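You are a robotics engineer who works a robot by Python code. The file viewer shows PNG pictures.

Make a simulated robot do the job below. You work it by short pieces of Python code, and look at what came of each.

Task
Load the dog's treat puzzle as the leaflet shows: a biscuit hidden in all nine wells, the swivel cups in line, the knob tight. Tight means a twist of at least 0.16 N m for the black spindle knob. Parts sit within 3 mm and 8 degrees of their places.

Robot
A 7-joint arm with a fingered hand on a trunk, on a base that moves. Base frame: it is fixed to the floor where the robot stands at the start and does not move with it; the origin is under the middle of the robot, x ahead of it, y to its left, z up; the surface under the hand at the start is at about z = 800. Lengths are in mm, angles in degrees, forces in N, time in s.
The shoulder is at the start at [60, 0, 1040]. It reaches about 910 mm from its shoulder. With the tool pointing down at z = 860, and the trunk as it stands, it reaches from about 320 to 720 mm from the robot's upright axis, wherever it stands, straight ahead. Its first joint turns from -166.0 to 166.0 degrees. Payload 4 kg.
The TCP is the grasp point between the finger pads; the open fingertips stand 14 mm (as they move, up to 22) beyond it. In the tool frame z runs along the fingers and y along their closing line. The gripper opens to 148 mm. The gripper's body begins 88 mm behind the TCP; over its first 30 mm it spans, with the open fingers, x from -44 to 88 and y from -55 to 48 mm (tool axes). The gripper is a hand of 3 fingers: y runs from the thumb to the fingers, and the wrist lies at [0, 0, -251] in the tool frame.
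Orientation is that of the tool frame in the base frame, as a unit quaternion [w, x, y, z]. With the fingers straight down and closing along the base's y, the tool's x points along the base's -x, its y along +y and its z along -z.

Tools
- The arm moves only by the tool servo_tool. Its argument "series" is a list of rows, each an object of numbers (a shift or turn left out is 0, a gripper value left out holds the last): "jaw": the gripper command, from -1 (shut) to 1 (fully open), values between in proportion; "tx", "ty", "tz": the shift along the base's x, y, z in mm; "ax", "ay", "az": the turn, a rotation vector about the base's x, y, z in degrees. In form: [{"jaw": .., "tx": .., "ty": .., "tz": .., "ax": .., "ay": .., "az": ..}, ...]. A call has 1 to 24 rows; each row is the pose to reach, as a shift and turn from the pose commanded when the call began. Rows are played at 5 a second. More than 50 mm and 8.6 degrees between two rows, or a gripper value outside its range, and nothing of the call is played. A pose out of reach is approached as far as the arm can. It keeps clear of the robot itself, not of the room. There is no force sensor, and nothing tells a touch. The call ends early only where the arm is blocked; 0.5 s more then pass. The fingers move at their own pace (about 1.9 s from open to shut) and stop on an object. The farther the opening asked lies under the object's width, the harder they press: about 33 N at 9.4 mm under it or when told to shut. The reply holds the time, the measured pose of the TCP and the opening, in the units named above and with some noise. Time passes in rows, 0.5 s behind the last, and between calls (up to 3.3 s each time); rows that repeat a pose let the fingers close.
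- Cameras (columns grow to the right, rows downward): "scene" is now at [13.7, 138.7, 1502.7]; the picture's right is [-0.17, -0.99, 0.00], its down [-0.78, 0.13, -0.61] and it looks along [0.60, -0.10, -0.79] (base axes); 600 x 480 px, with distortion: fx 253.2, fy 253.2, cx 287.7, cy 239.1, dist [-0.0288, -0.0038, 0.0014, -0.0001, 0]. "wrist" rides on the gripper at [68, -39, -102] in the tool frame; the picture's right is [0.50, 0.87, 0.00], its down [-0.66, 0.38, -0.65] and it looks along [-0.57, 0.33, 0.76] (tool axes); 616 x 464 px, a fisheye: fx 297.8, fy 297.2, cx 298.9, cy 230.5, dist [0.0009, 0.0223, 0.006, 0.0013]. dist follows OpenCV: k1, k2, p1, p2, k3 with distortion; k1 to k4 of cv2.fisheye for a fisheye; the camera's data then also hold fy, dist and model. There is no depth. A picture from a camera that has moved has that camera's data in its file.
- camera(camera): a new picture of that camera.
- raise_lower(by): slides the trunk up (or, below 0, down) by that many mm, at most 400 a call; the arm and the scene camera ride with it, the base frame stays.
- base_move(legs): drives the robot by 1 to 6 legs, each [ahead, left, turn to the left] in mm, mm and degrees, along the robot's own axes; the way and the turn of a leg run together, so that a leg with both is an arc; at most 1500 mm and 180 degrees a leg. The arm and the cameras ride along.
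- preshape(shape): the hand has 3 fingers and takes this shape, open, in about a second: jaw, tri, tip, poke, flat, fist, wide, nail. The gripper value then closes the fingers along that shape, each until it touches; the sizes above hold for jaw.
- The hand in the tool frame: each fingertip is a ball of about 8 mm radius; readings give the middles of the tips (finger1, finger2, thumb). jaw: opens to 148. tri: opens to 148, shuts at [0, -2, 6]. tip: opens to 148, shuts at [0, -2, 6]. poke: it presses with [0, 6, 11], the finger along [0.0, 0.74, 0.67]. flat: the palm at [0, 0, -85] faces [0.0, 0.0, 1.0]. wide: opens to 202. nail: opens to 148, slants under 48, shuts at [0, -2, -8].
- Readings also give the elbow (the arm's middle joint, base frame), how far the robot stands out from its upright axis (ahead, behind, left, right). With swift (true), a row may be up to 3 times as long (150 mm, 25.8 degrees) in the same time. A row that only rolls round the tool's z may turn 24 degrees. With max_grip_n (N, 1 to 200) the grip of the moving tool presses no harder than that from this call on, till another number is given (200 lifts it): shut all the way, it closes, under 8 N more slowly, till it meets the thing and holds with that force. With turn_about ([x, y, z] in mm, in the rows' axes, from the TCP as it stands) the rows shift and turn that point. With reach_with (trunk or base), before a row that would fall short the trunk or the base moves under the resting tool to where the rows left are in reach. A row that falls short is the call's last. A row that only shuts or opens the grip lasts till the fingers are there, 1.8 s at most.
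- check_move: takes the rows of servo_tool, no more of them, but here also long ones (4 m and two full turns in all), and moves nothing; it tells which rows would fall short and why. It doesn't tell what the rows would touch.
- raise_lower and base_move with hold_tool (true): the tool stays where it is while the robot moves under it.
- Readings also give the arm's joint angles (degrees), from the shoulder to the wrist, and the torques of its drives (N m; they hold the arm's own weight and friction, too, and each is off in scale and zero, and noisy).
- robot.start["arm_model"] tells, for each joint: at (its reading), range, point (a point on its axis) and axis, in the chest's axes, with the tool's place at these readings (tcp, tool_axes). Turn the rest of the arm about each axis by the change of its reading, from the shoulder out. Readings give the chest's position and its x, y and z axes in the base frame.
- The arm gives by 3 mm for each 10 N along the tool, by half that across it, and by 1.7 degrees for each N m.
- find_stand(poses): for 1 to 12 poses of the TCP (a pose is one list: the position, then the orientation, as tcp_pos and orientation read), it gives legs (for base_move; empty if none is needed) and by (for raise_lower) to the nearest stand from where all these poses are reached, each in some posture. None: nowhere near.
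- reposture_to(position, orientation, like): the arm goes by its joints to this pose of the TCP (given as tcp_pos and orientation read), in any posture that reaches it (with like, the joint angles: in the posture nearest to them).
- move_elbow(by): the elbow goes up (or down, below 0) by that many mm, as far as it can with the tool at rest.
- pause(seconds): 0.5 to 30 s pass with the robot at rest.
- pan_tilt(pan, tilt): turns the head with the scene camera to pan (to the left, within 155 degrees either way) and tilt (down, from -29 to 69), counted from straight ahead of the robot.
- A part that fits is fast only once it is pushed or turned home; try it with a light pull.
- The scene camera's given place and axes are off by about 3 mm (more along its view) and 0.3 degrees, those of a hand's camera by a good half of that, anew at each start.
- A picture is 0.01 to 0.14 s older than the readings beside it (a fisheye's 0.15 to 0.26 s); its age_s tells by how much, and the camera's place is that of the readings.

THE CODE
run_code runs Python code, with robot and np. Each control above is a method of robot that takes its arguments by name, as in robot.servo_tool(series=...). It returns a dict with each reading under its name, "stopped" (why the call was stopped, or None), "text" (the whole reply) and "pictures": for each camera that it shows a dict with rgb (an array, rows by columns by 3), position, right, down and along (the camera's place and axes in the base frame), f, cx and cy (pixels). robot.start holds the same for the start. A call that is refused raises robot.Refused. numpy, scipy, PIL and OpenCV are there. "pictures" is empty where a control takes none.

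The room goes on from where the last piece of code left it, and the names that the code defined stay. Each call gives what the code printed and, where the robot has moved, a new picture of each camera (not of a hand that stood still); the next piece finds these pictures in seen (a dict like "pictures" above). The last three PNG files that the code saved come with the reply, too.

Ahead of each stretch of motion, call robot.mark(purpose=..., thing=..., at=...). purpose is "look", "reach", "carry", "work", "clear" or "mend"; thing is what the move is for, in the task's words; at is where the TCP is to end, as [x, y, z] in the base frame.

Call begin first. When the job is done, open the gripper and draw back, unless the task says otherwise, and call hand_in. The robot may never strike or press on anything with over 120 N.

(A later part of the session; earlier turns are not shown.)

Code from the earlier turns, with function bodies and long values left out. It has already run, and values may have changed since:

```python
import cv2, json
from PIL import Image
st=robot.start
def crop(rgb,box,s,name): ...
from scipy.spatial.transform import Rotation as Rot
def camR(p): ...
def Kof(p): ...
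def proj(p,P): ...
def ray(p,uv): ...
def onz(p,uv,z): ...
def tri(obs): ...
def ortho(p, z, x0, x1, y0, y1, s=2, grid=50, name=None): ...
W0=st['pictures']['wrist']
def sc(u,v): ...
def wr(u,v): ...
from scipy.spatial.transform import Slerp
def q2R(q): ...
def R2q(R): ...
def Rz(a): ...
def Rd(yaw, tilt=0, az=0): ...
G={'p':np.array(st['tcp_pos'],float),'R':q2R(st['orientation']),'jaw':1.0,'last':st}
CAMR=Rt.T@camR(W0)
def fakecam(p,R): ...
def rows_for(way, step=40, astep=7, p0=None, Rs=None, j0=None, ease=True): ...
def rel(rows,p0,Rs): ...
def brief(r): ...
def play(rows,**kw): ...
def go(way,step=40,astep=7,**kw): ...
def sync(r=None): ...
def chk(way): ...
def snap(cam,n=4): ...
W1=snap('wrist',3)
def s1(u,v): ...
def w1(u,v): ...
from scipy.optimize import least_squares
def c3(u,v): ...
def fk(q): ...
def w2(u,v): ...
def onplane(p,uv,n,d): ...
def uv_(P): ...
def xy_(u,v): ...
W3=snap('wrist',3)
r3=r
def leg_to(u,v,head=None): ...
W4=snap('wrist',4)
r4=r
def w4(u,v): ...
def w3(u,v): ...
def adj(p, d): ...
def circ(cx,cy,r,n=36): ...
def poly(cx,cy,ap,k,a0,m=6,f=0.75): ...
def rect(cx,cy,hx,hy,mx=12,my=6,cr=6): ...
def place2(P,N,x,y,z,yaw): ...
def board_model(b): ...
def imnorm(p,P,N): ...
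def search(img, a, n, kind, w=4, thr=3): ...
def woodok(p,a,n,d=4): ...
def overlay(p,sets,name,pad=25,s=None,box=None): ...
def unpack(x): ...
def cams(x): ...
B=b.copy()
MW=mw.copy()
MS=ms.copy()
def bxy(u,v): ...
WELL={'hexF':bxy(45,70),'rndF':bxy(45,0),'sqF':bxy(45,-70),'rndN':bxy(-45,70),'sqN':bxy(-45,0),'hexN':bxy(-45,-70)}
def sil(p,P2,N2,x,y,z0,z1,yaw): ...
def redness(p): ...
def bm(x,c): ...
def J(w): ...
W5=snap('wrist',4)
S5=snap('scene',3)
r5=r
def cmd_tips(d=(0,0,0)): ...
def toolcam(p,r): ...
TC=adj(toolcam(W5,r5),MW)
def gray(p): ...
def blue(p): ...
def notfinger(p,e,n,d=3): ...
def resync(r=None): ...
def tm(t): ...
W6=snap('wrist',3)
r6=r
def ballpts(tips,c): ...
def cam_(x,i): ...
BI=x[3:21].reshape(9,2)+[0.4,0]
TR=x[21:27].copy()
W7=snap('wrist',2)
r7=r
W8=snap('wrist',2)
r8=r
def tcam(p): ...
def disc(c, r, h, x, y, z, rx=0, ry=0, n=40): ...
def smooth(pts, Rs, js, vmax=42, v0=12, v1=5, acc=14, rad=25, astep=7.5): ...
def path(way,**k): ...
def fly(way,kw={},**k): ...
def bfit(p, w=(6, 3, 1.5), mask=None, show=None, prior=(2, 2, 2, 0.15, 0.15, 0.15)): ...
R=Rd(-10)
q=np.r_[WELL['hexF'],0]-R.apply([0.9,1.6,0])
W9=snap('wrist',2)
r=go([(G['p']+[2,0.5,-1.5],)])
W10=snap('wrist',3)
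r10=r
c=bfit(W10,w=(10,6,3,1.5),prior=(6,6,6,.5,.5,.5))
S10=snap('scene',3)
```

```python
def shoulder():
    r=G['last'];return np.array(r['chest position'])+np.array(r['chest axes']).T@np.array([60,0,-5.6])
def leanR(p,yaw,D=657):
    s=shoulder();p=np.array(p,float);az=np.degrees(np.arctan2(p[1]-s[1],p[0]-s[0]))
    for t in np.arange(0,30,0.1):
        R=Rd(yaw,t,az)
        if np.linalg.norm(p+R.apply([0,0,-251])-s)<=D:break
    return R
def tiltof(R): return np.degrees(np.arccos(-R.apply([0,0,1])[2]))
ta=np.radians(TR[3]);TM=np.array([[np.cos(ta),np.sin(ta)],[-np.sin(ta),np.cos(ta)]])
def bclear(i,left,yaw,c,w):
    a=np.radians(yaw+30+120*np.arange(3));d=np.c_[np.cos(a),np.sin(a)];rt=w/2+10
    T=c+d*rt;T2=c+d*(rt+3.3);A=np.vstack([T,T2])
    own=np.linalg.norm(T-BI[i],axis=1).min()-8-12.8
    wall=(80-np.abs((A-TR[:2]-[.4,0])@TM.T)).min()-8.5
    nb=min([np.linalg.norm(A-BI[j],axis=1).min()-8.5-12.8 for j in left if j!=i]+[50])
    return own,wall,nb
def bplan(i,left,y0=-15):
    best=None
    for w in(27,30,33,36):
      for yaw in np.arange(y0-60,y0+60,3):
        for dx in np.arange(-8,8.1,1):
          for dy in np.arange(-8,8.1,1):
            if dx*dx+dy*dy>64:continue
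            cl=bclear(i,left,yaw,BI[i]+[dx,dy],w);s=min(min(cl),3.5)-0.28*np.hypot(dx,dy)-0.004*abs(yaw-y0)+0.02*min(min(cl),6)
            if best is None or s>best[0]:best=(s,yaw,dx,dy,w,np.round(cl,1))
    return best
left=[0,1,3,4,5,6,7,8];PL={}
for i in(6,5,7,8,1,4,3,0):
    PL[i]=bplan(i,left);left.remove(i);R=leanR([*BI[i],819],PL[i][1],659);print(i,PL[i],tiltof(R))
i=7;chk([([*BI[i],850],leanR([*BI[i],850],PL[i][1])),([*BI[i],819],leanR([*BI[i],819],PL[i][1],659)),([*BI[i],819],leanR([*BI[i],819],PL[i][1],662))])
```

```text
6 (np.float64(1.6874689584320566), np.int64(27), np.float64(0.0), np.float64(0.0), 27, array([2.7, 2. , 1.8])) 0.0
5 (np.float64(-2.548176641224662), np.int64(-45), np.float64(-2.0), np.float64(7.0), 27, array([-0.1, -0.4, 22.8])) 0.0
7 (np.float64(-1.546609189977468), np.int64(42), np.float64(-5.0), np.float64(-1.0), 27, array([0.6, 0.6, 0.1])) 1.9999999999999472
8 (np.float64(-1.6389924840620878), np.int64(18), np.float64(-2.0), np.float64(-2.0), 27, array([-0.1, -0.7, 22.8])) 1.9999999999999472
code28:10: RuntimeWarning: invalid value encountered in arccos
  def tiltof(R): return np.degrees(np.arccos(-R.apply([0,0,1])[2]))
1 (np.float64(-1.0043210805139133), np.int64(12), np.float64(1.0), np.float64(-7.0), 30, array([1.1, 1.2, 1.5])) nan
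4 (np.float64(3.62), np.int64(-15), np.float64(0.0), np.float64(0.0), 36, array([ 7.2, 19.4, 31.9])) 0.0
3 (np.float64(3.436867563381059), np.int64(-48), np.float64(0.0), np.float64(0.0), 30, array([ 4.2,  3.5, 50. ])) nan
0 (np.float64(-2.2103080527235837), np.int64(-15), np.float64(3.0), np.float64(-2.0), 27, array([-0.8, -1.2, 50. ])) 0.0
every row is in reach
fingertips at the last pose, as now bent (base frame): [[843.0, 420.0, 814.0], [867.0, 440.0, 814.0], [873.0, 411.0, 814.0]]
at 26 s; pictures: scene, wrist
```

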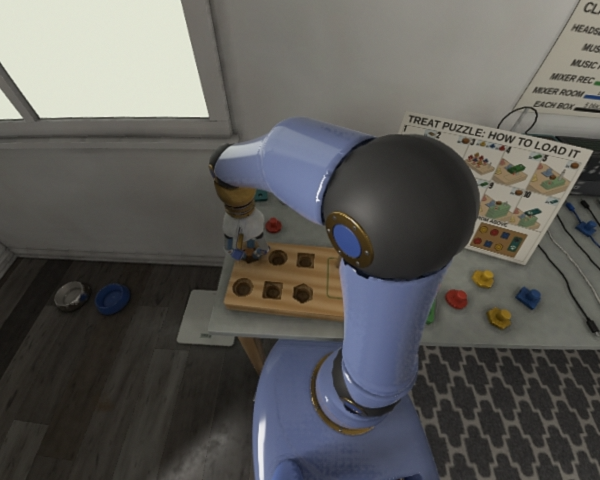

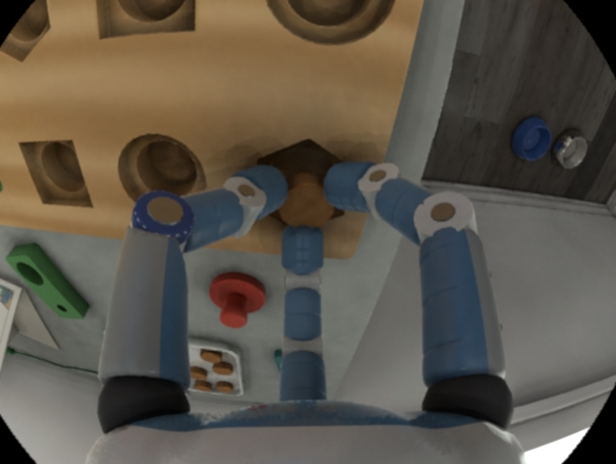

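```python
def tiltof(R): return np.degrees(np.arccos(np.clip(-R.apply([0,0,1])[2],-1,1)))
def hold(rows,n=1): return rows+[rows[-1]]*n
def toward_biscuit(i,zh=833):
    s,yaw,dx,dy,w,cl=PL[i];c=BI[i]+[dx,dy];p=G['p'].copy()
    robot.mark(purpose='reach',thing='biscuit',at=[*c,819])
    d=(c-p[:2])/np.linalg.norm(c-p[:2]);a=np.r_[c-d*22,zh+26];e=np.r_[c,zh]
    up=p+[0,0,26]
    return play(hold(path([(up,G['R'],J(w+6)),(a,leanR(a,yaw,654),J(w)),(e,leanR(e,yaw,658),J(w))],rad=18)))
def tfit(p,left,show='a.png',r=None):
    # refine the biscuits seen from above the tray; camera from the reading
    c=adj(p,MW);out={}
    for i in left:
        x=np.array(BI[i],float);m=lambda x:sil(c,*circ(0,0,12.8,40),x[0],x[1],ZB0,ZB1,0)
        for w in(8,4,2):
            P,N=m(x);a,n=imnorm(c,P,N);e,ok=search(blue(c),a,n,0,w,4);ok&=notfinger(c,e,n)
            if ok.sum()<10:break
            x=least_squares(lambda x:(((proj(c,m(x)[0])-e)*n).sum(1))[ok],x,loss='cauchy',f_scale=.7).x
        else: out[i]=x;print(i,x.round(1),(x-BI[i]).round(1),ok.sum())
    sets=[(sil(c,*circ(0,0,12.8,30),*out[i],ZB0,ZB1,0)[0],(0,255,255)) for i in out]+[(tm(TR)[0],(255,0,0))]
    overlay(c,sets,show,box=(150,70,460,330),s=4)
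    return out
ZB0,ZB1=806,814
p=G['p']+[-1.3,-1.3,0]
r=play([(p,G['R'],-1),(p,G['R'],-1),(p,G['R'],J(33))])
Wd=snap('wrist',1)
left=[0,1,3,4,5,6,7,8]
r=toward_biscuit(6);Wh=snap('wrist',2);o=tfit(Wh,left)
crop(Wd['rgb'],(220,110,390,270),4,'b.png');crop(snap('scene',2)['rgb'],(220,230,330,320),7,'c.png')
```

```text
t 27.1 tcp [479.5, 434.4, 850.9] err [-0.3 -0.3  0.4] rot err [-0.1  0.  -0.2] w 32.7 stopped None 
   q [-46.7, 6.2, -19.9, 116.3, 2.5, 58.0, -24.6] tq [0.01, -9.8, -0.84, -3.73, 0.04, 0.1, -0.05]
t 29.9 tcp [859.5, 380.4, 832.5] err [ 0.1 -0.2 -0.5] rot err [-0.   0.1 -0.2] w 25.8 stopped None 
   q [0.5, 58.1, -18.2, 35.2, 15.4, 88.3, -98.1] tq [-0.6, -22.75, -1.67, -4.12, 0.01, 0.02, -0.05]
0 [737.4 418.3] [ 2.1 -3.4] 36
1 [772.4 436.9] [ 1.3 -3.7] 28
3 [794.4 324.7] [ 1.1 -2.1] 22
4 [810.1 408.3] [ 0.9 -3.3] 17
5 [857.9 327.9] [ 0.3 -2. ] 30
6 [859.6 377.8] [ 0.3 -2.8] 35
7 [861.9 419.5] [ 0.3 -3.2] 32
8 [844.9 450.2] [ 0.4 -3.3] 34
at 30 s; pictures: scene, wrist, a.png, b.png, c.png
```

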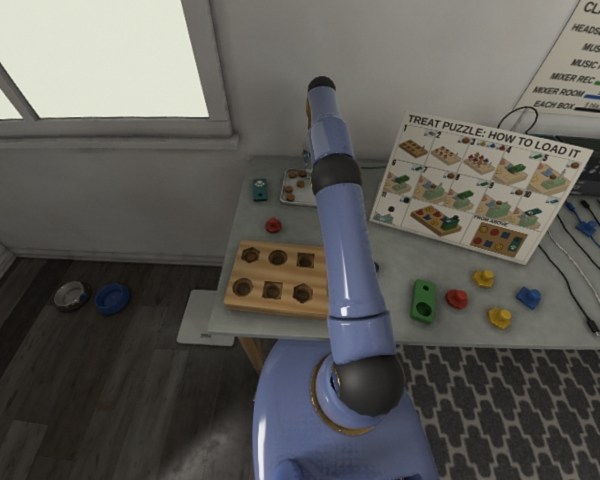

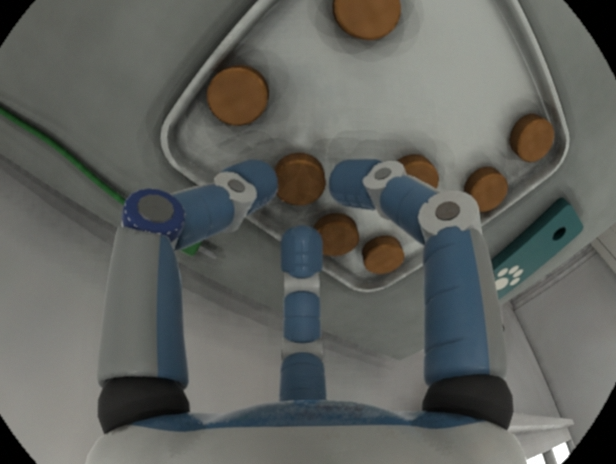

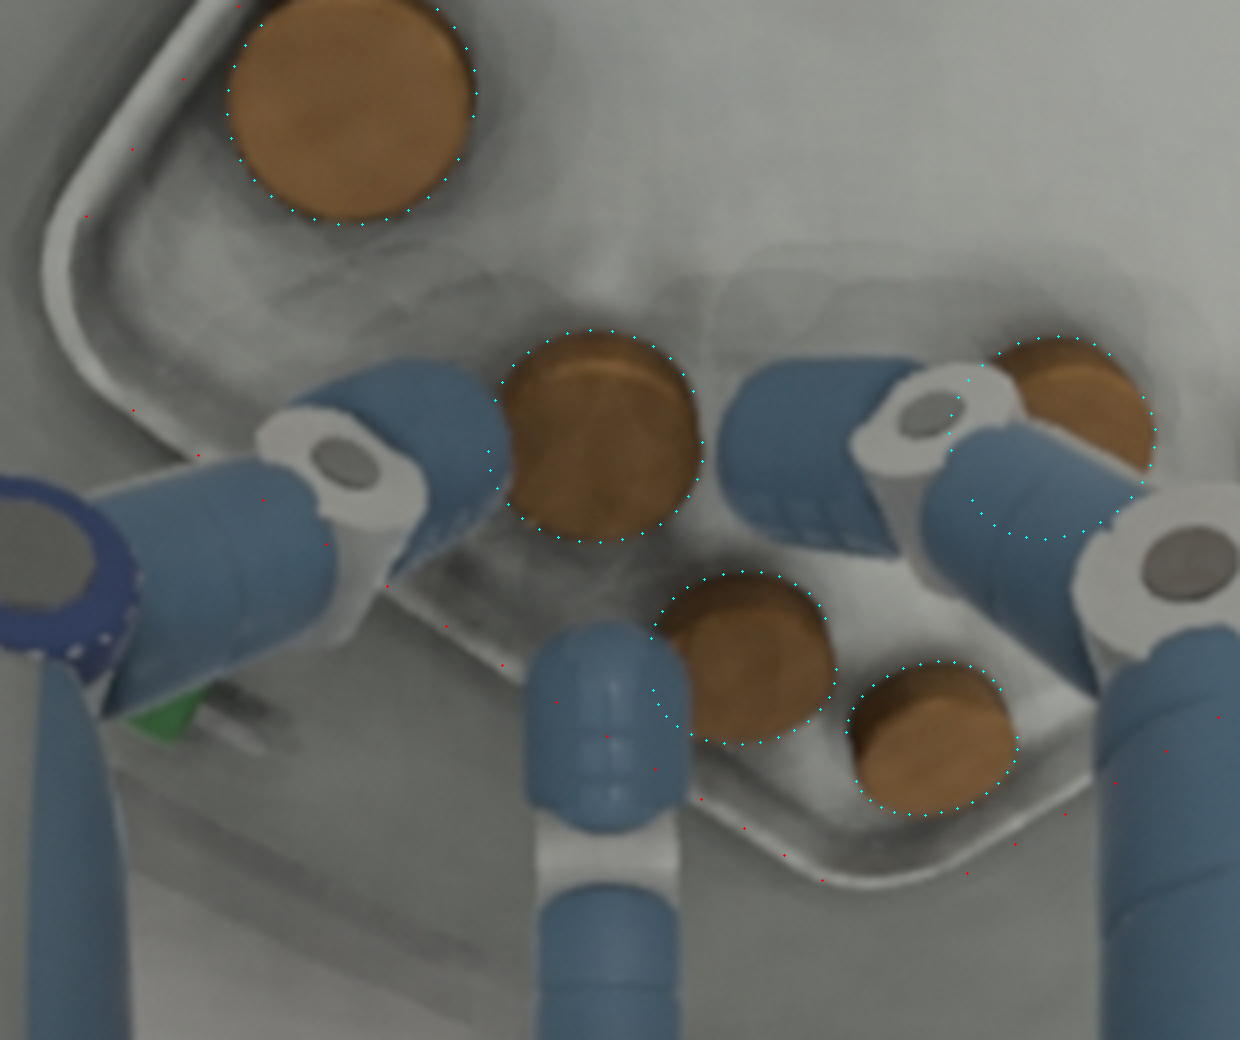

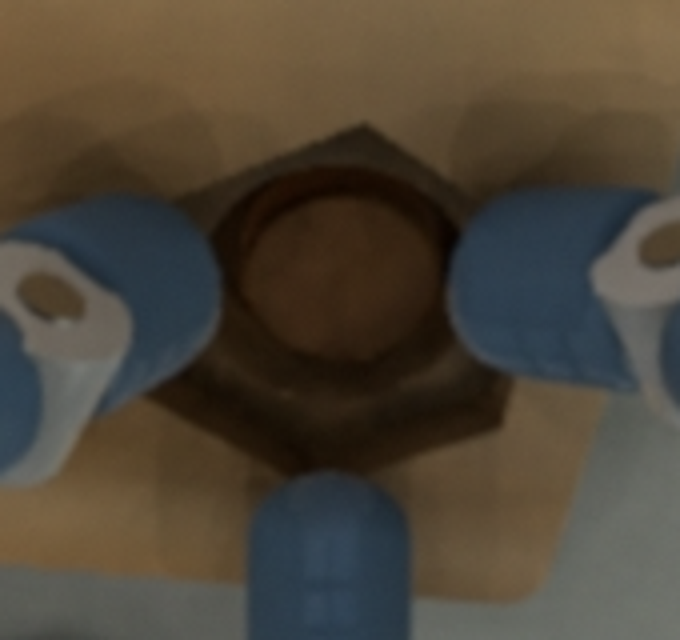

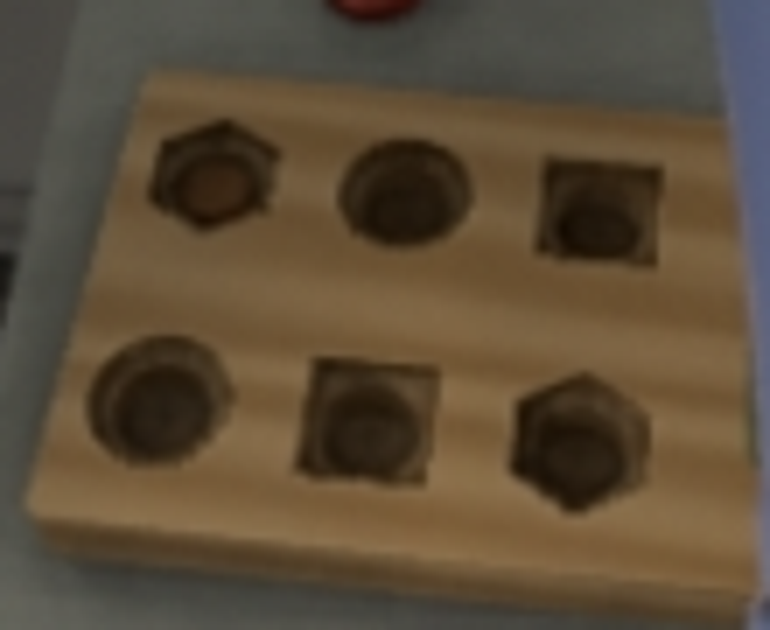

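```python
Wh6=Wh;rh6=r
for nm,p_,r_ in(('0',W0,st),('3',W3,r3),('4',W4,r4),('5',W5,r5),('6',W6,r6),('7',W7,r7),('8',W8,r8),('10',W10,r10),('h',Wh,r)):
    t_=toolcam(p_,r_);print(nm,t_['position'],np.degrees(Rot.from_matrix(camR(t_)@CAMR.T).as_rotvec()))
# views: picture, sigma of its place, sees board, biscuits seen
allb=list(range(9));no2=[0,1,3,4,5,6,7,8]
V=[(W0,.6,1,allb),(W3,.8,1,allb),(W4,.8,1,allb),(W5,2,0,allb),(W7,.6,0,no2),(W8,2,0,no2),(W10,.8,1,[]),(Wd,.6,1,[]),(Wh,.6,0,no2),(W1,2,0,allb)]
x=np.r_[B[:4],12.8,806,814,BI.ravel(),MW,np.zeros(6*len(V))]
def camv(x,i): return adj(V[i][0],x[25:31]+x[31+6*i:37+6*i])
def mod(x,i):
    Ps=[];Ns=[];ks=[];c=V[i][0]
    if V[i][2]:
        P,N,k=board_model(np.r_[x[:4],90,70,B[6:]]);Ps.append(P);Ns.append(N);ks.append(k)
    for j in V[i][3]:
        P,N=sil(c,*circ(0,0,x[4],24),x[7+2*j],x[8+2*j],x[5],x[6],0);Ps.append(P);Ns.append(N);ks.append(np.full(len(P),9))
    return np.vstack(Ps),np.vstack(Ns),np.concatenate(ks)
for w in(7,4,2,1.5):
    obs=[]
    for i in range(len(V)):
        c=camv(x,i);P,N,k=mod(x,i);a,n=imnorm(c,P,N);ww=min(w,2.5) if i in(0,1,2,9) else w
        e1,o1=search(c['rgb'][...,0].astype(float),a,n,np.where(k==9,0,k),ww,3);o1&=woodok(c,e1,n,3)
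        e2,o2=search(blue(c),a,n,0,ww,5);e=np.where((k==9)[:,None],e2,e1);ok=np.where(k==9,o2,o1)&notfinger(c,e,n);obs.append((e,n,ok))
    def res(x):
        r=np.concatenate([(((proj(camv(x,i),mod(x,i)[0])-e)*n).sum(1))[ok]/0.6 for i,(e,n,ok) in enumerate(obs)])
        return np.r_[np.sign(r)*np.sqrt(2*np.log1p(r*r/2)),x[25:31]/[1.5,1.5,2,.17,.17,.17],x[31:]/np.concatenate([[v[1]]*3+[.08]*3 for v in V])]
    x=least_squares(res,x,max_nfev=12).x
print(x[:7],x[25:31]);print(x[7:25].reshape(9,2)-BI)
for i in range(len(V)):print(i,obs[i][2].sum(),camR(V[i][0])@x[31+6*i:34+6*i],x[34+6*i:37+6*i])
```

```text
0 [  67.5   -41.   -102.28] [-0. -0. -0.]
3 [  67.58  -40.93 -103.92] [-0.16  0.03  0.01]
4 [  67.71  -39.02 -103.92] [-0.24  0.05  0.05]
5 [  68.2   -41.15 -102.03] [-0.2  -0.07 -0.17]
6 [  68.52  -39.35 -102.32] [ 0.03  0.01 -0.04]
7 [  68.54  -39.36 -102.25] [ 0.01 -0.01 -0.02]
8 [  66.12  -38.1  -101.1 ] [-0.08 -0.12  0.04]
10 [  68.21  -40.54 -102.33] [-0.14  0.05 -0.04]
h [  67.46  -40.35 -102.69] [-0.16  0.03 -0.12]
[452.34 358.96 834.42  13.66  12.88 805.14 813.1 ] [ 0.15  1.53  2.04  0.04  0.05 -0.02]
[[ 0.44 -0.16]
 [ 0.3  -0.38]
 [ 0.1  -0.42]
 [ 0.1  -0.38]
 [ 0.21 -0.53]
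 [ 0.02 -0.54]
 [ 0.06 -0.66]
 [ 0.3  -0.54]
 [ 0.34 -0.51]]
0 414 [ 0.3   0.47 -0.04] [-0.03  0.01  0.  ]
1 361 [ 0.33  0.62 -0.77] [-0.01 -0.06  0.05]
2 355 [ 0.29 -1.49 -1.11] [ 0.09 -0.05 -0.07]
3 160 [ 0.08 -0.42 -0.66] [ 0.01 -0.03  0.  ]
4 114 [ 1.06 -0.08 -0.33] [-0.05 -0.01  0.01]
5 119 [-1.07 -0.96  0.02] [-0.05  0.   -0.04]
6 100 [-0.17 -0.31  0.2 ] [ 0.02  0.08 -0.04]
7 105 [-1.07  0.14  0.39] [0.03 0.01 0.  ]
8 134 [-0.42  0.25  1.05] [-0.01  0.07  0.1 ]
9 132 [-0.36  0.13 -0.65] [ 0.01 -0.02 -0.04]
at 30 s; pictures: none, as the robot has not moved
```

```python
B=np.r_[x[:4],90,70,B[6:]];MW=x[25:31].copy();ZB0,ZB1=x[5],x[6];BI=x[7:25].reshape(9,2).copy();TR[:2]+=[.2,-.5];TR[2]-=1
WELL={'hexF':bxy(45,70),'rndF':bxy(45,0),'sqF':bxy(45,-70),'rndN':bxy(-45,70),'sqN':bxy(-45,0),'hexN':bxy(-45,-70)}
TC=dict(W0);TC['position']=np.array([67.8,-40,-102.5]);C_=Rot.from_rotvec(np.radians([-.1,0,-.03])).as_matrix()@CAMR;TC['right'],TC['down'],TC['along']=C_.T;TC=adj(TC,MW)
def bgrip(c,yaw,z=818.3,f=5):
    e=np.r_[c,z];R=leanR(e,yaw,660.5);p=G['p'];j=G['jaw']
    rows=[(np.r_[c,p[2]-6],leanR(np.r_[c,p[2]-6],yaw,659),j),(e+[0,0,3],R,j),(e,R,j),(e,R,j),(e,R,-1)]
    r=play(rows,max_grip_n=f);print(r['fingertips']);return r
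def blift(yaw,dest):
    robot.mark(purpose='carry',thing='biscuit',at=list(dest))
    p=G['p'].copy();rows=[(p+[0,0,h],leanR(p+[0,0,h],yaw,660-h/6),-1) for h in(4,11,19,26)]
    r=play(rows);print(r['fingertips']);w=snap('wrist',2);return r,w
def showheld(ws,name='a.png'):
    ims=[]
    for w in ws:
        c=tcam(w);T,Bt,N,f=disc(c,12.8,8,0,0,5.5);ims.append(overlay(c,[(T,(0,255,255)),(Bt,(255,0,0))],None,box=(235,130,375,270),s=5))
    Image.fromarray(np.hstack(ims)).save(name)
r=bgrip(BI[6]+[.3,0],27);Wg=snap('wrist',1)
r,Wl=blift(27,[*WELL['rndF'],849.5]);showheld([Wg,Wl])
```

```text
t 31.4 tcp [860.7, 381.3, 819.1] err [1.  1.4 0.8] rot err [ 0.   0.  -0.2] w 20.2 stopped None 
   q [0.1, 57.9, -18.1, 38.1, 15.3, 85.6, -98.4] tq [-0.16, -21.14, -1.65, -3.91, 0.08, -0.07, -0.04]
[[16.2, 8.4, 6.9], [-15.7, 9.0, 6.4], [-0.3, -18.1, 6.0]]
t 32.7 tcp [858.5, 379.0, 844.8] err [-1.2 -0.9  0.5] rot err [ 0.   0.  -0.2] w 20.5 stopped None 
   q [1.0, 58.3, -17.9, 32.6, 15.1, 90.4, -97.7] tq [0.18, -21.96, -1.35, -4.31, 0.05, 0.08, 0.01]
[[16.2, 8.4, 6.9], [-15.2, 10.1, 6.3], [-0.3, -18.1, 6.0]]
at 33 s; pictures: scene, wrist, a.png
```

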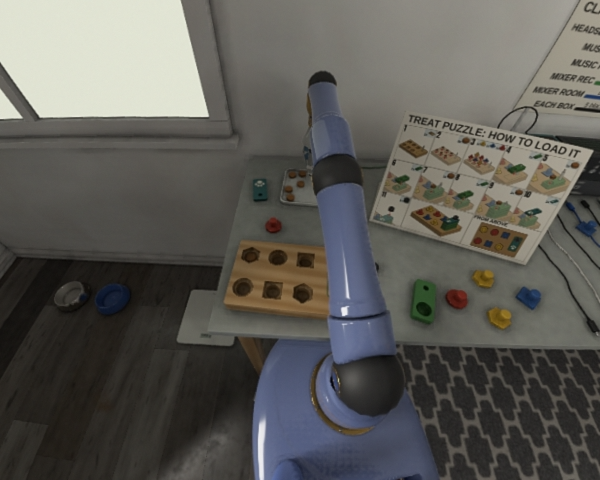

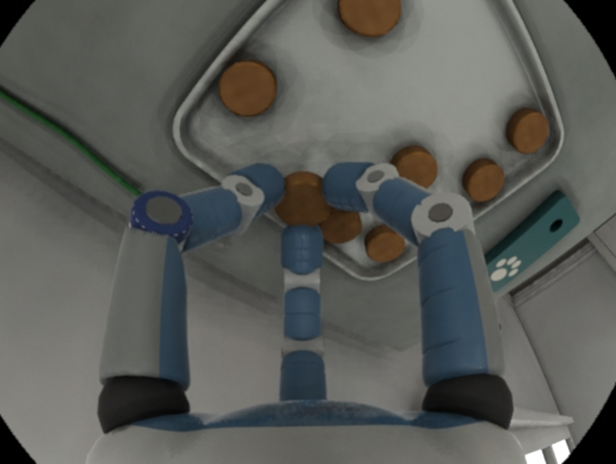

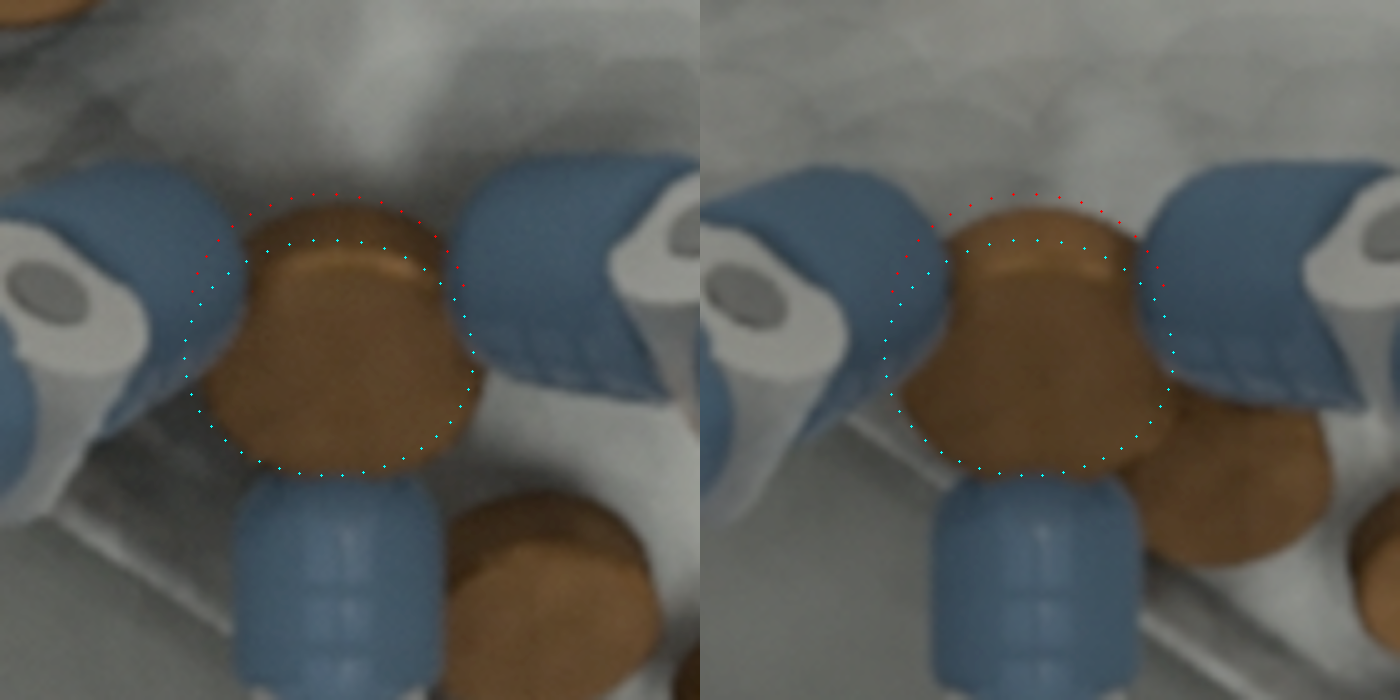

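```python
def bdrop(xy,yaw,off=(0.4,0.7),z=850,zc=880,w=33):
    R=Rd(yaw);q=np.r_[xy,z]-R.apply([off[0],off[1],0]);p=G['p'];d=(q-p)[:2];d/=np.linalg.norm(d)
    a=np.r_[p[:2]+d*50,zc];y0=np.degrees(np.arctan2(*(-G['R'].apply([1,0,0]))[[1,0]]))
    rows=path([(a,leanR(a,y0+(yaw-y0)*.15,652)),(np.r_[q[:2]-d*14,zc],R),(q,R)],rad=16,v1=3,acc=12)
    rows+=[(q,R,-1),(q,R,J(w))]
    r=play(rows);return r,snap('wrist',1)
r,Wd=bdrop(WELL['rndF'],35);left.remove(6)
PL[7]=bplan(7,left,30);print(PL[7])
r=toward_biscuit(7);Wh=snap('wrist',2);o=tfit(Wh,left)
crop(Wd['rgb'],(220,110,390,270),4,'b.png')
```

```text
t 36.5 tcp [497.6, 370.6, 849.7] err [ 0.8  1.4 -0.3] rot err [0.2 0.1 0. ] w 33.1 stopped None 
   q [-32.1, -1.0, -12.9, 124.3, -0.2, 56.6, -76.1] tq [-0.16, -8.03, -0.33, -3.99, 0.03, 0.06, -0.04]
(np.float64(-1.3995117564749542), np.int64(42), np.float64(-5.0), np.float64(-1.0), 27, array([0.6, 0.5, 0.1]))
t 39.6 tcp [858.3, 421.4, 831.9] err [ 1.4  0.3 -1.1] rot err [-0.2 -0.1 -0.3] w 28.8 stopped None 
   q [-1.5, 61.5, -16.2, 28.2, 14.1, 89.3, -108.1] tq [-0.51, -23.66, -1.37, -4.21, -0.01, -0.05, -0.04]
0 [732.9 422.2] [-2.8  0.7] 30
1 [768.4 440.7] [-3.   0.5] 29
4 [806.5 411.7] [-2.9  0.7] 34
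5 [854.8 330.4] [-2.8  1. ] 14
7 [858.9 422.6] [-3.1  0.5] 30
8 [842.1 453.8] [-2.8  0.7] 24
at 40 s; pictures: scene, wrist, a.png, b.png
```

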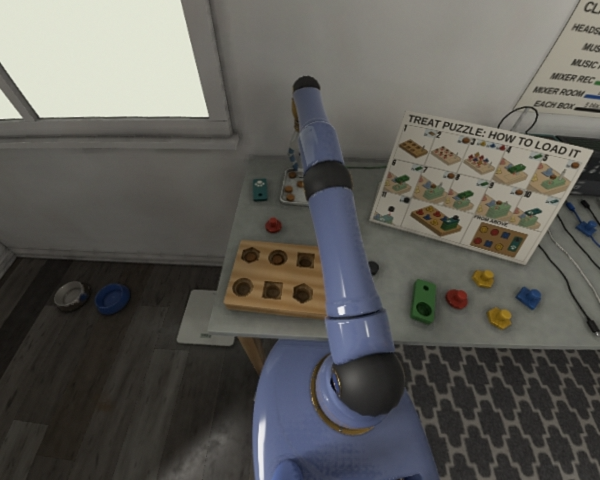

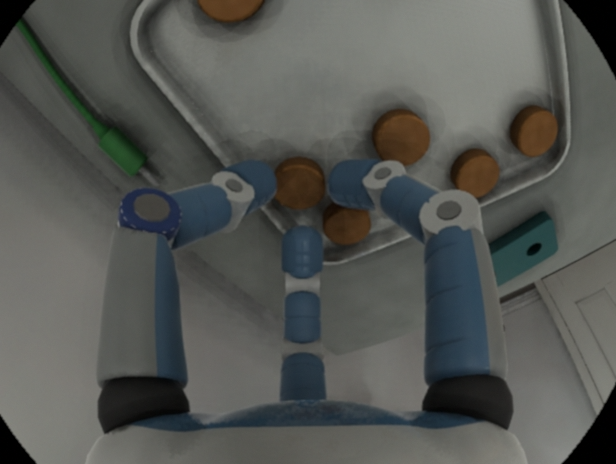

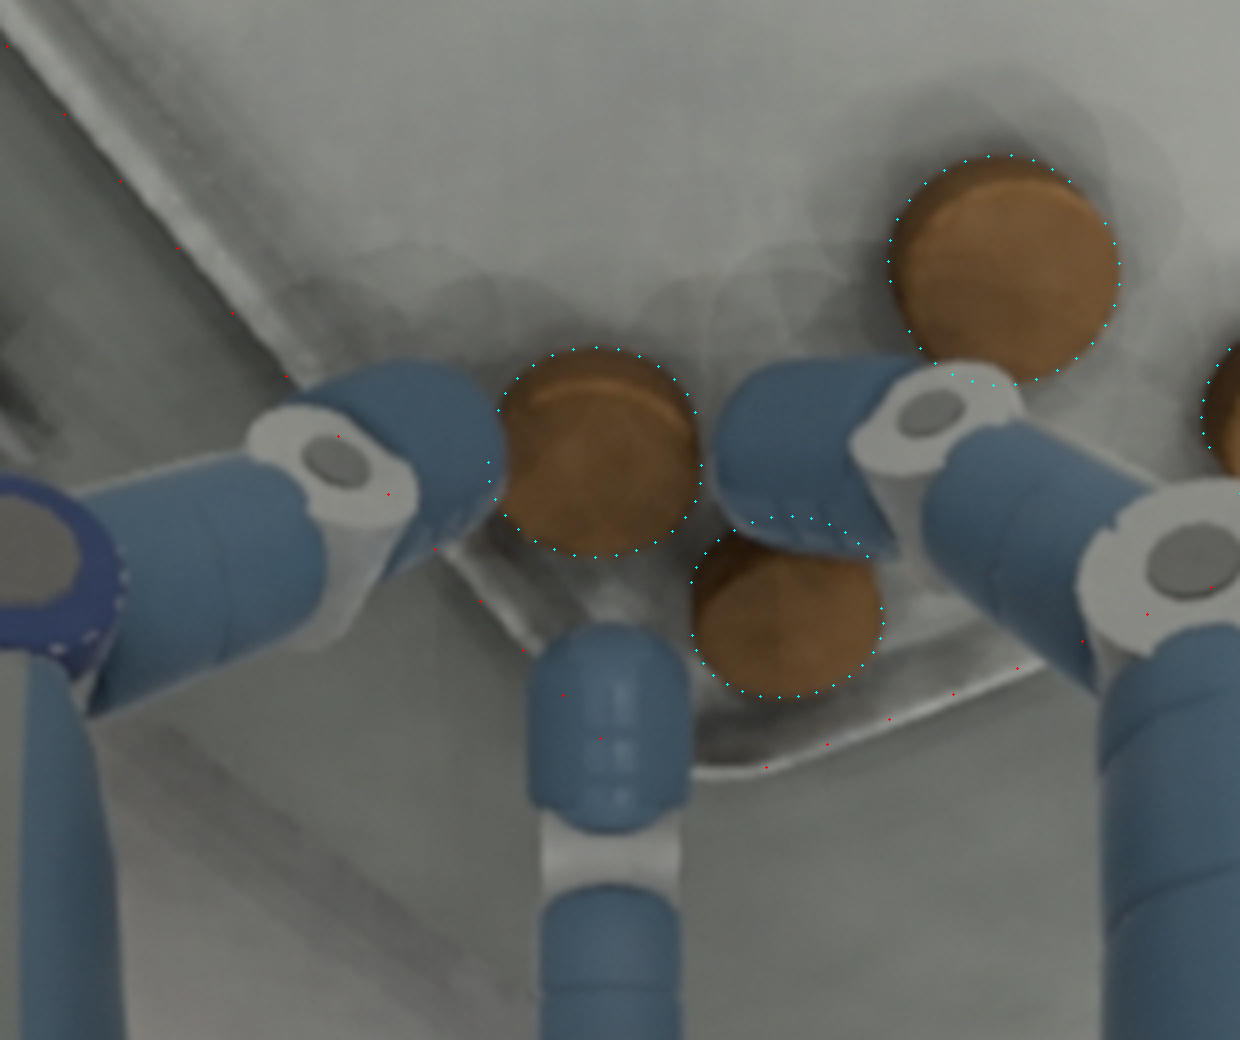

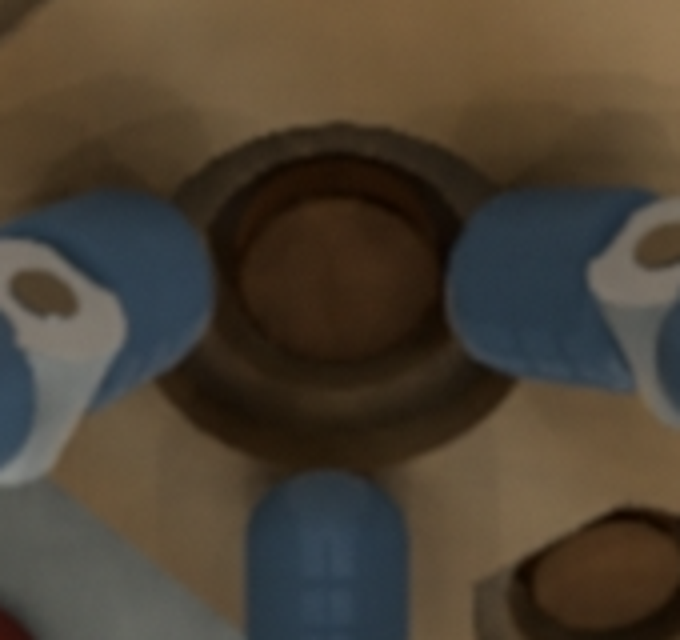

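```python
Sn=snap('scene',4)
def shift_px(a,b,box):
    x0,y0,x1,y1=box;A=cv2.cvtColor(a['rgb'],cv2.COLOR_RGB2GRAY).astype(np.float32);Bm=cv2.cvtColor(b['rgb'],cv2.COLOR_RGB2GRAY).astype(np.float32)
    M=np.array([[1,0,x0],[0,1,y0]],np.float32);cc,M=cv2.findTransformECC(A[y0:y1,x0:x1],Bm,M,cv2.MOTION_TRANSLATION,(3,100,1e-6),None,1);return cc,M[:,2]-[x0,y0]
print('tray',shift_px(S5,Sn,(277,182,298,208)),'lid',shift_px(S5,Sn,(248,175,272,205)),'plug',shift_px(S5,Sn,(262,215,285,236)))
print(toolcam(Wh,r)['position'],r['fingertips'])
def livecam(w,p=None,R=None):
    # camera from a given tool pose (default: the commanded one)
    p=G['p'] if p is None else np.array(p);R=(G['R'] if R is None else R).as_matrix();c=dict(TC);c['rgb']=w['rgb'];c['position']=p+R@TC['position'];c['right'],c['down'],c['along']=(R@camR(TC)).T;return c
def tfit2(w,left,show='a.png'):
    # where the hand is against the known biscuits
    c0=livecam(w);d=np.zeros(3)
    def cam(d): c=dict(c0);c['position']=c0['position']+d;return c
    o=[sil(c0,*circ(0,0,12.85,40),*BI[i],ZB0,ZB1,0) for i in left];P=np.vstack([a for a,_ in o]);N=np.vstack([a for _,a in o])
    for ww in(9,5,2):
        c=cam(d);a,n=imnorm(c,P,N);e,ok=search(blue(c),a,n,0,ww,4);ok&=notfinger(c,e,n)
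        d=least_squares(lambda d:np.r_[(((proj(cam(d),P)-e)*n).sum(1))[ok],d[2]/1.],d,loss='cauchy',f_scale=.7).x
    print('hand is off the commanded place by',d,ok.sum())
    c=cam(d);tips=G['p']+d+G['R'].apply(np.array(G['last']['fingertips'])*[1.09,1.09,1]);fl=np.vstack([place2(*circ(0,0,8.5,24),t[0],t[1],ZB1,0)[0] for t in tips])
    overlay(c,[(P,(0,255,255)),(tm(TR)[0],(255,0,0)),(fl,(255,255,0))],show,box=(150,70,460,330),s=4);return d
d=tfit2(Wh,left)
```

```text
tray (0.980641185336731, array([-0.1 , -0.14])) lid (0.9852015315455874, array([ 0.06, -0.14])) plug (0.9917990134234883, array([ 0.24, -0.1 ]))
[  68.01  -38.73 -102.35] [[17.4, 10.1, 5.3], [-18.4, 10.9, 5.8], [0.7, -22.1, 4.8]]
hand is off the commanded place by [ 3.27  0.53 -1.39] 158
at 40 s; pictures: a.png
```

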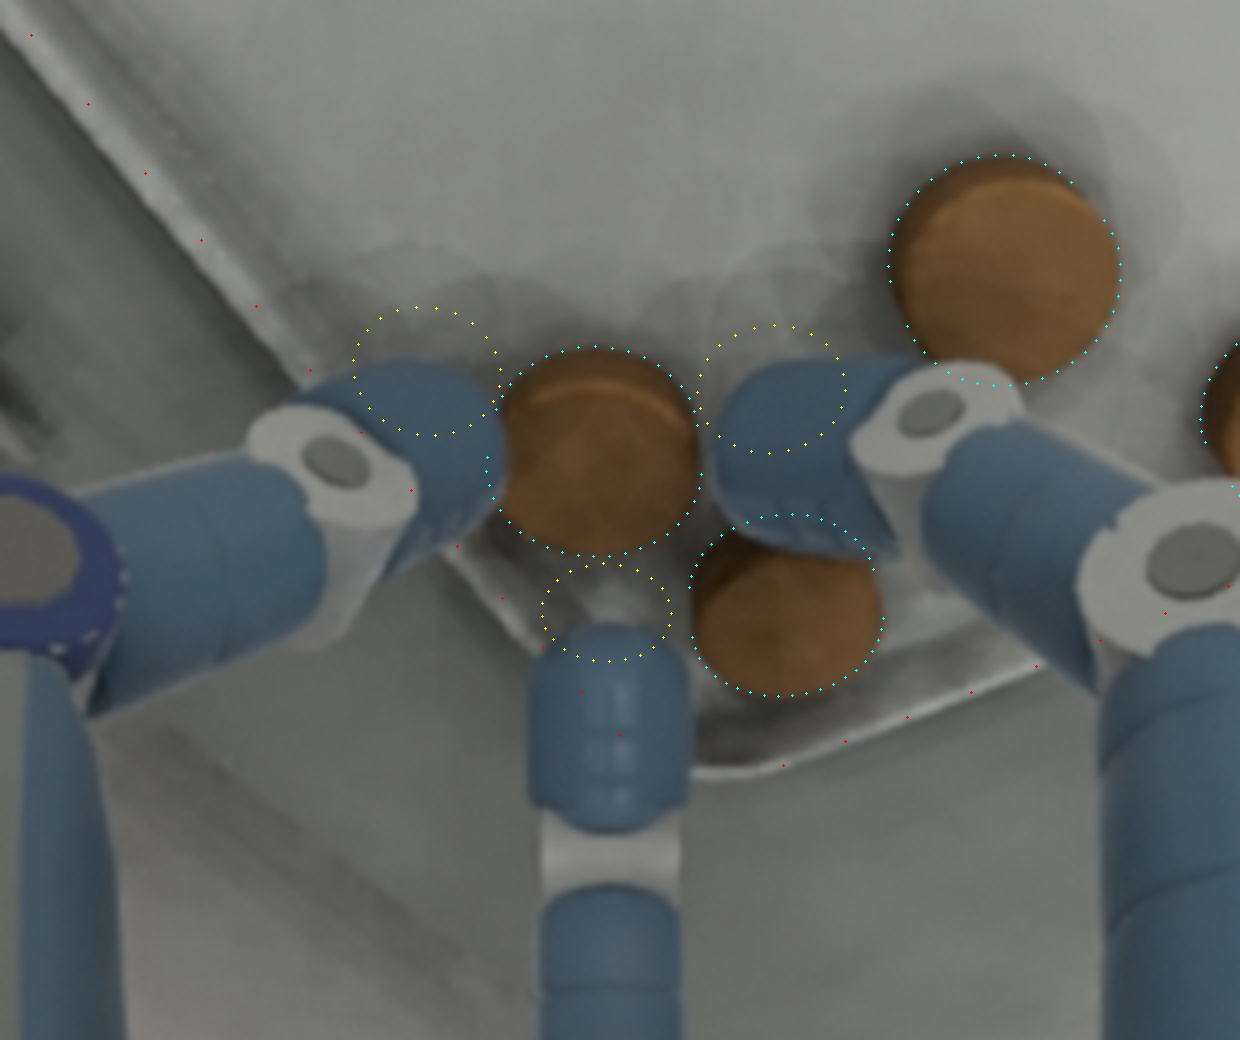

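```python
r=bgrip(G['p'][:2]+[0.5,0],42,z=818);Wg=snap('wrist',1)
r,Wl=blift(42,[*WELL['sqF'],850]);showheld([Wg,Wl])
```

```text
t 41.2 tcp [857.1, 423.8, 817.9] err [-0.3  2.7 -0.1] rot err [ 0.  -0.2 -0.3] w 23.3 stopped None 
   q [-1.0, 63.9, -15.8, 25.8, 14.2, 90.5, -107.8] tq [0.02, -21.66, -1.48, -3.35, -0.12, 0.01, -0.04]
[[15.7, 8.2, 5.4], [-15.8, 9.1, 5.4], [-0.8, -19.3, 4.9]]
t 42.4 tcp [856.1, 422.1, 844.0] err [-1.3  1.   0. ] rot err [ 0.1  0.  -0.2] w 22.4 stopped None 
   q [-1.9, 58.5, -15.9, 32.1, 13.8, 87.2, -108.6] tq [0.05, -21.82, -1.49, -4.3, -0.02, 0.08, 0.03]
[[15.7, 8.2, 5.4], [-15.8, 9.1, 5.4], [0.3, -17.7, 5.9]]
at 42 s; pictures: scene, wrist, a.png
```

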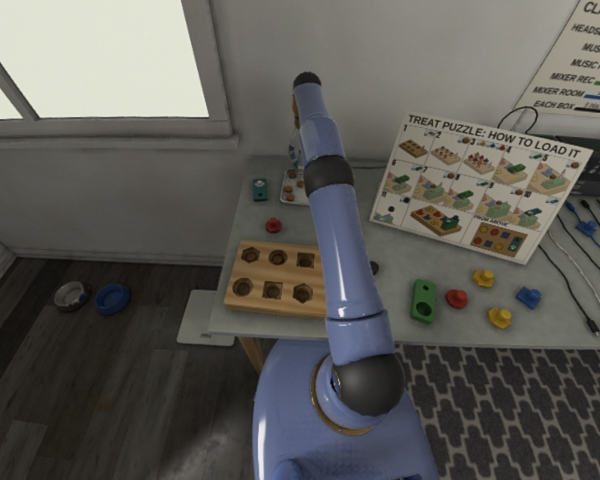

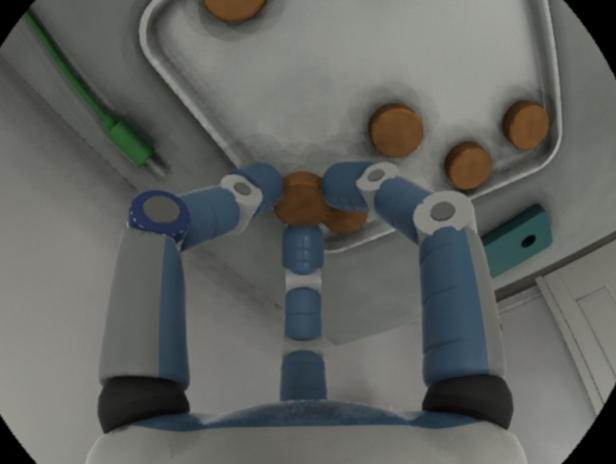

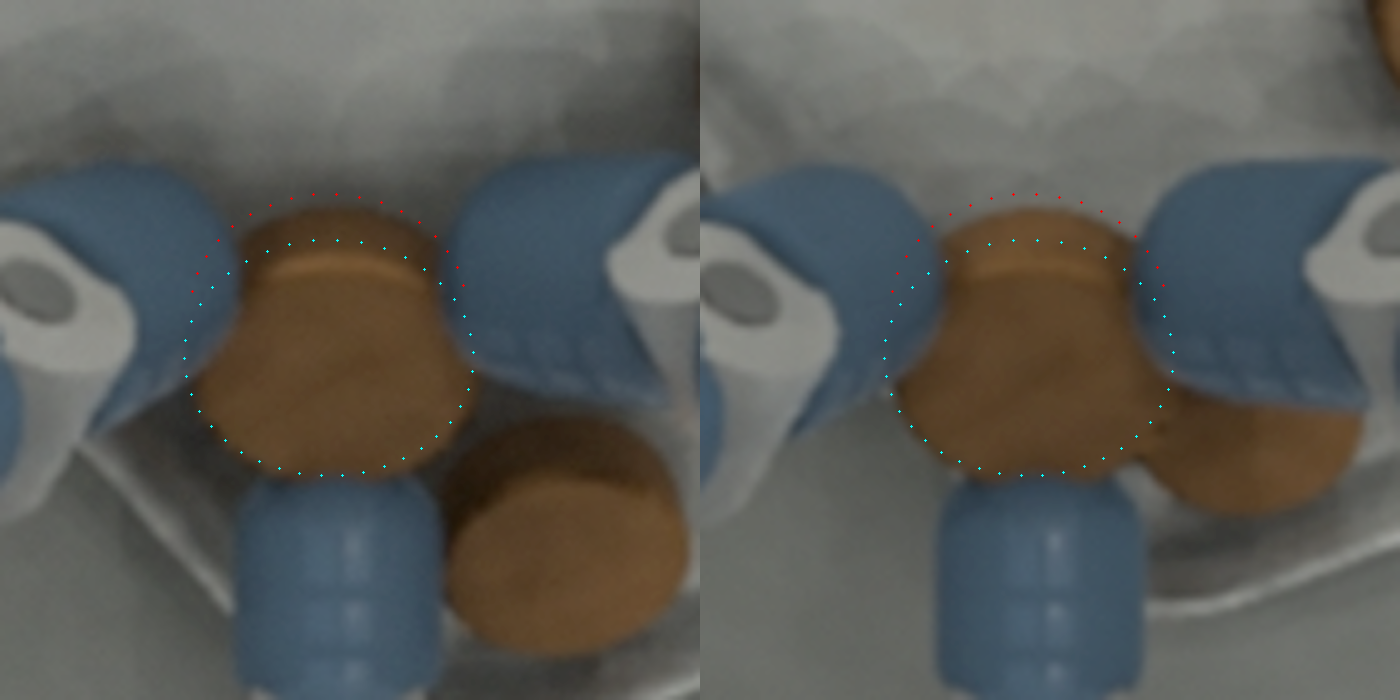

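```python
W3a=bfit(W3);W4a=bfit(W4);W0a=bfit(W0)
print('spindle top',tri([(W4a,w4(1258,904)),(W3a,w3(1008,408))]))
r,Wd=bdrop(WELL['sqF'],42);left.remove(7)
PL[8]=bplan(8,left,20);print(PL[8])
r=toward_biscuit(8);Wh=snap('wrist',2);d=tfit2(Wh,left)
crop(Wd['rgb'],(220,110,390,270),4,'b.png')
```

```text
board fit n 249 med 0.08 shift [ 0.18  0.98 -0.84] turn [-0.04 -0.03 -0.13]
board fit n 161 med 0.1 shift [-0.07 -1.3  -1.16] turn [-0.14 -0.02  0.01]
board fit n 249 med 0.11 shift [ 0.29  0.5  -0.13] turn [ 0.02 -0.04  0.01]
spindle top (array([521.47, 220.37, 911.48]), [[1.1, -0.4], [-0.8, 0.4]])
t 46.2 tcp [514.0, 302.2, 850.2] err [0.6 0.9 0.2] rot err [ 0.   0.  -0.2] w 32.8 stopped None 
   q [-22.8, -7.1, -14.3, 130.2, -2.0, 56.7, -92.4] tq [0.08, -6.16, -0.08, -3.86, 0.07, 0.07, -0.05]
(np.float64(-1.8288611357731017), np.int64(17), np.float64(-3.0), np.float64(-2.0), 27, array([-0.8, -0.3, 21.5]))
t 49.2 tcp [843.1, 452.6, 831.6] err [ 1.2  1.5 -1.4] rot err [-0.2  0.2 -0.2] w 27.8 stopped None 
   q [-4.9, 60.9, -17.7, 29.7, 15.6, 88.3, -80.9] tq [-0.08, -23.33, -1.54, -4.0, 0.08, -0.03, -0.07]
hand is off the commanded place by [ 0.43 -0.39  0.05] 142
at 49 s; pictures: scene, wrist, a.png, b.png
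```

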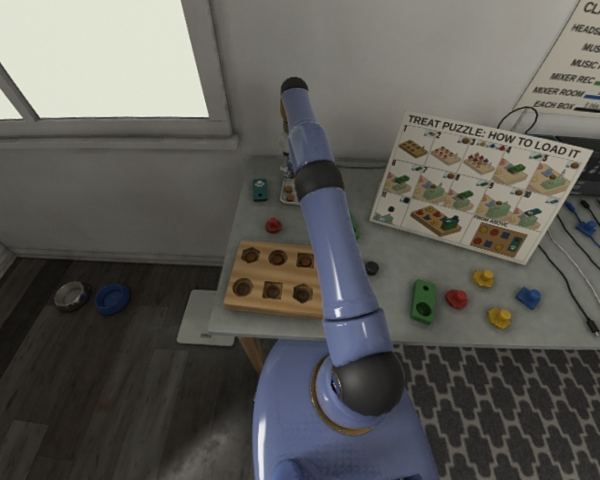

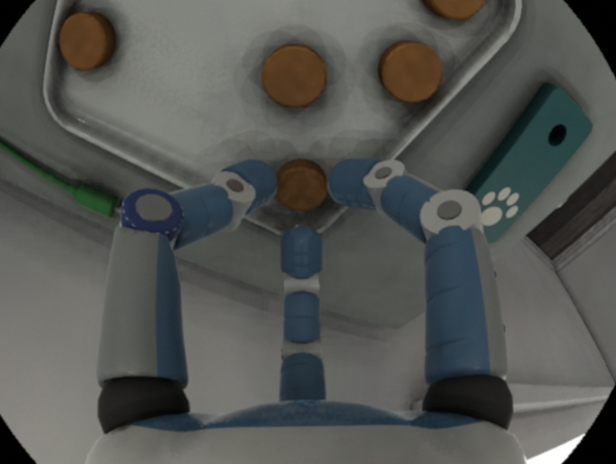

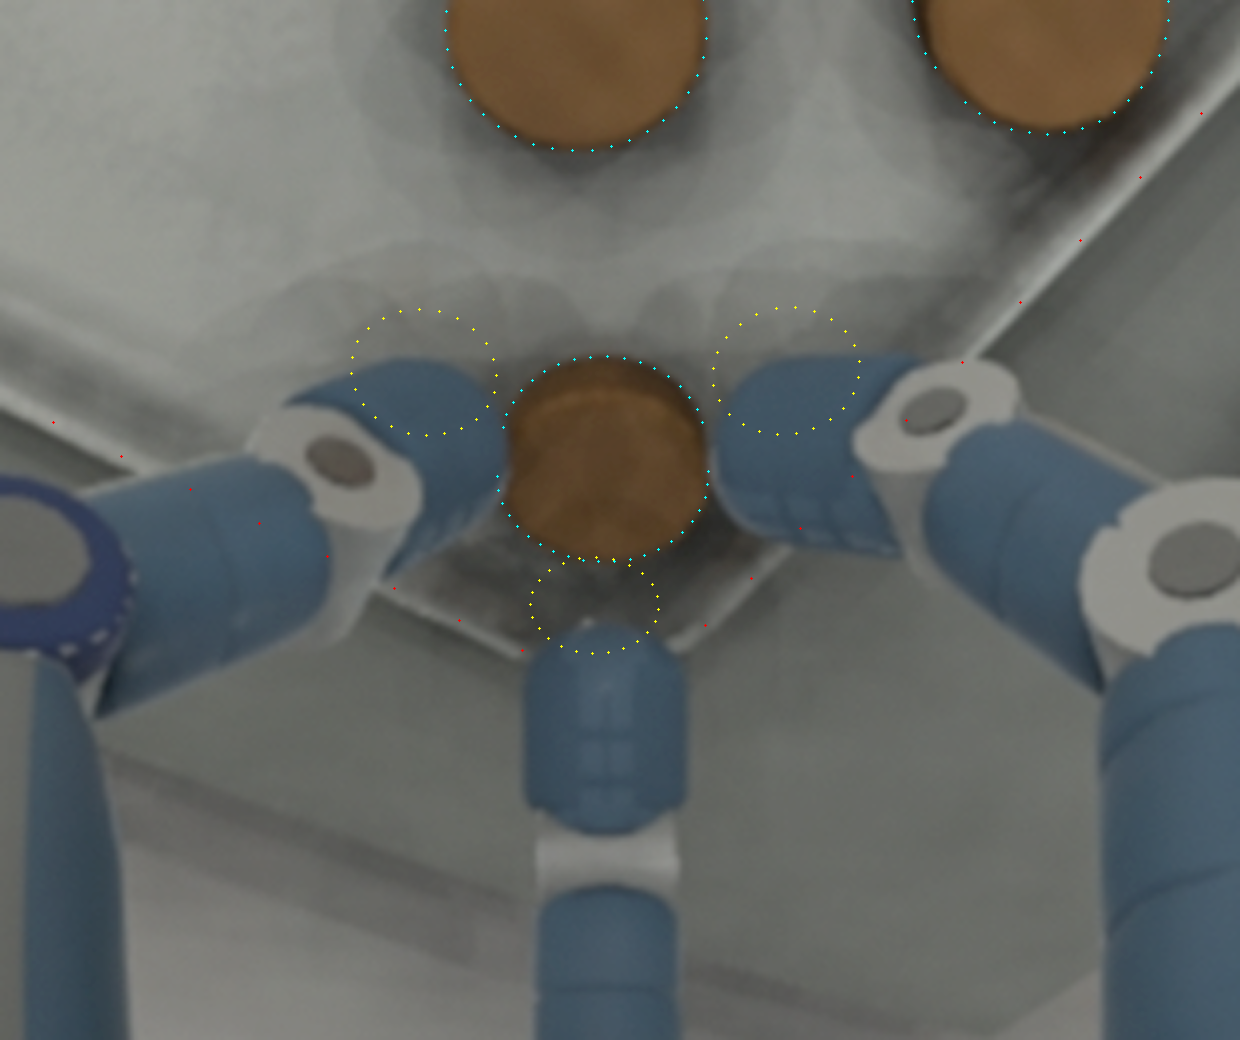

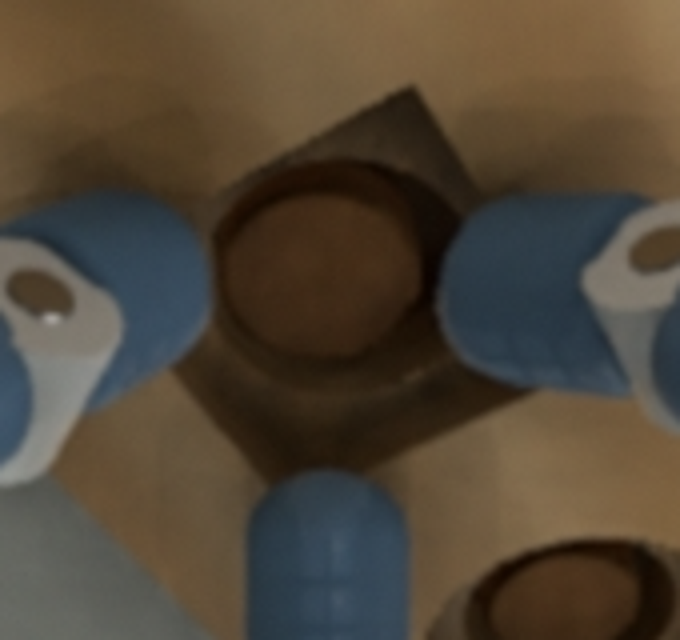

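```python
r=bgrip(G['p'][:2]+[0.3,0.4],17,z=818);Wg=snap('wrist',1)
r,Wl=blift(17,[*WELL['rndN'],850]);showheld([Wg,Wl])
```

```text
t 50.9 tcp [841.6, 452.5, 820.2] err [-0.6  1.   2.2] rot err [ 0.2  0.1 -0.1] w 20.5 stopped None 
   q [-4.3, 63.9, -17.2, 25.9, 15.7, 90.5, -80.3] tq [-0.44, -20.94, -1.17, -3.42, 0.22, 0.0, 0.0]
[[16.3, 10.8, 6.0], [-15.9, 8.7, 6.8], [0.1, -19.2, 5.9]]
t 52.1 tcp [841.9, 450.8, 843.8] err [-0.3 -0.7 -0.2] rot err [-0.2  0.1 -0.3] w 21.6 stopped None 
   q [-5.3, 59.1, -17.5, 31.2, 15.0, 87.6, -80.8] tq [-0.22, -22.54, -1.65, -4.45, 0.0, 0.07, 0.01]
[[16.2, 9.0, 4.3], [-15.0, 9.6, 6.0], [0.1, -18.0, 5.7]]
at 52 s; pictures: scene, wrist, a.png
```

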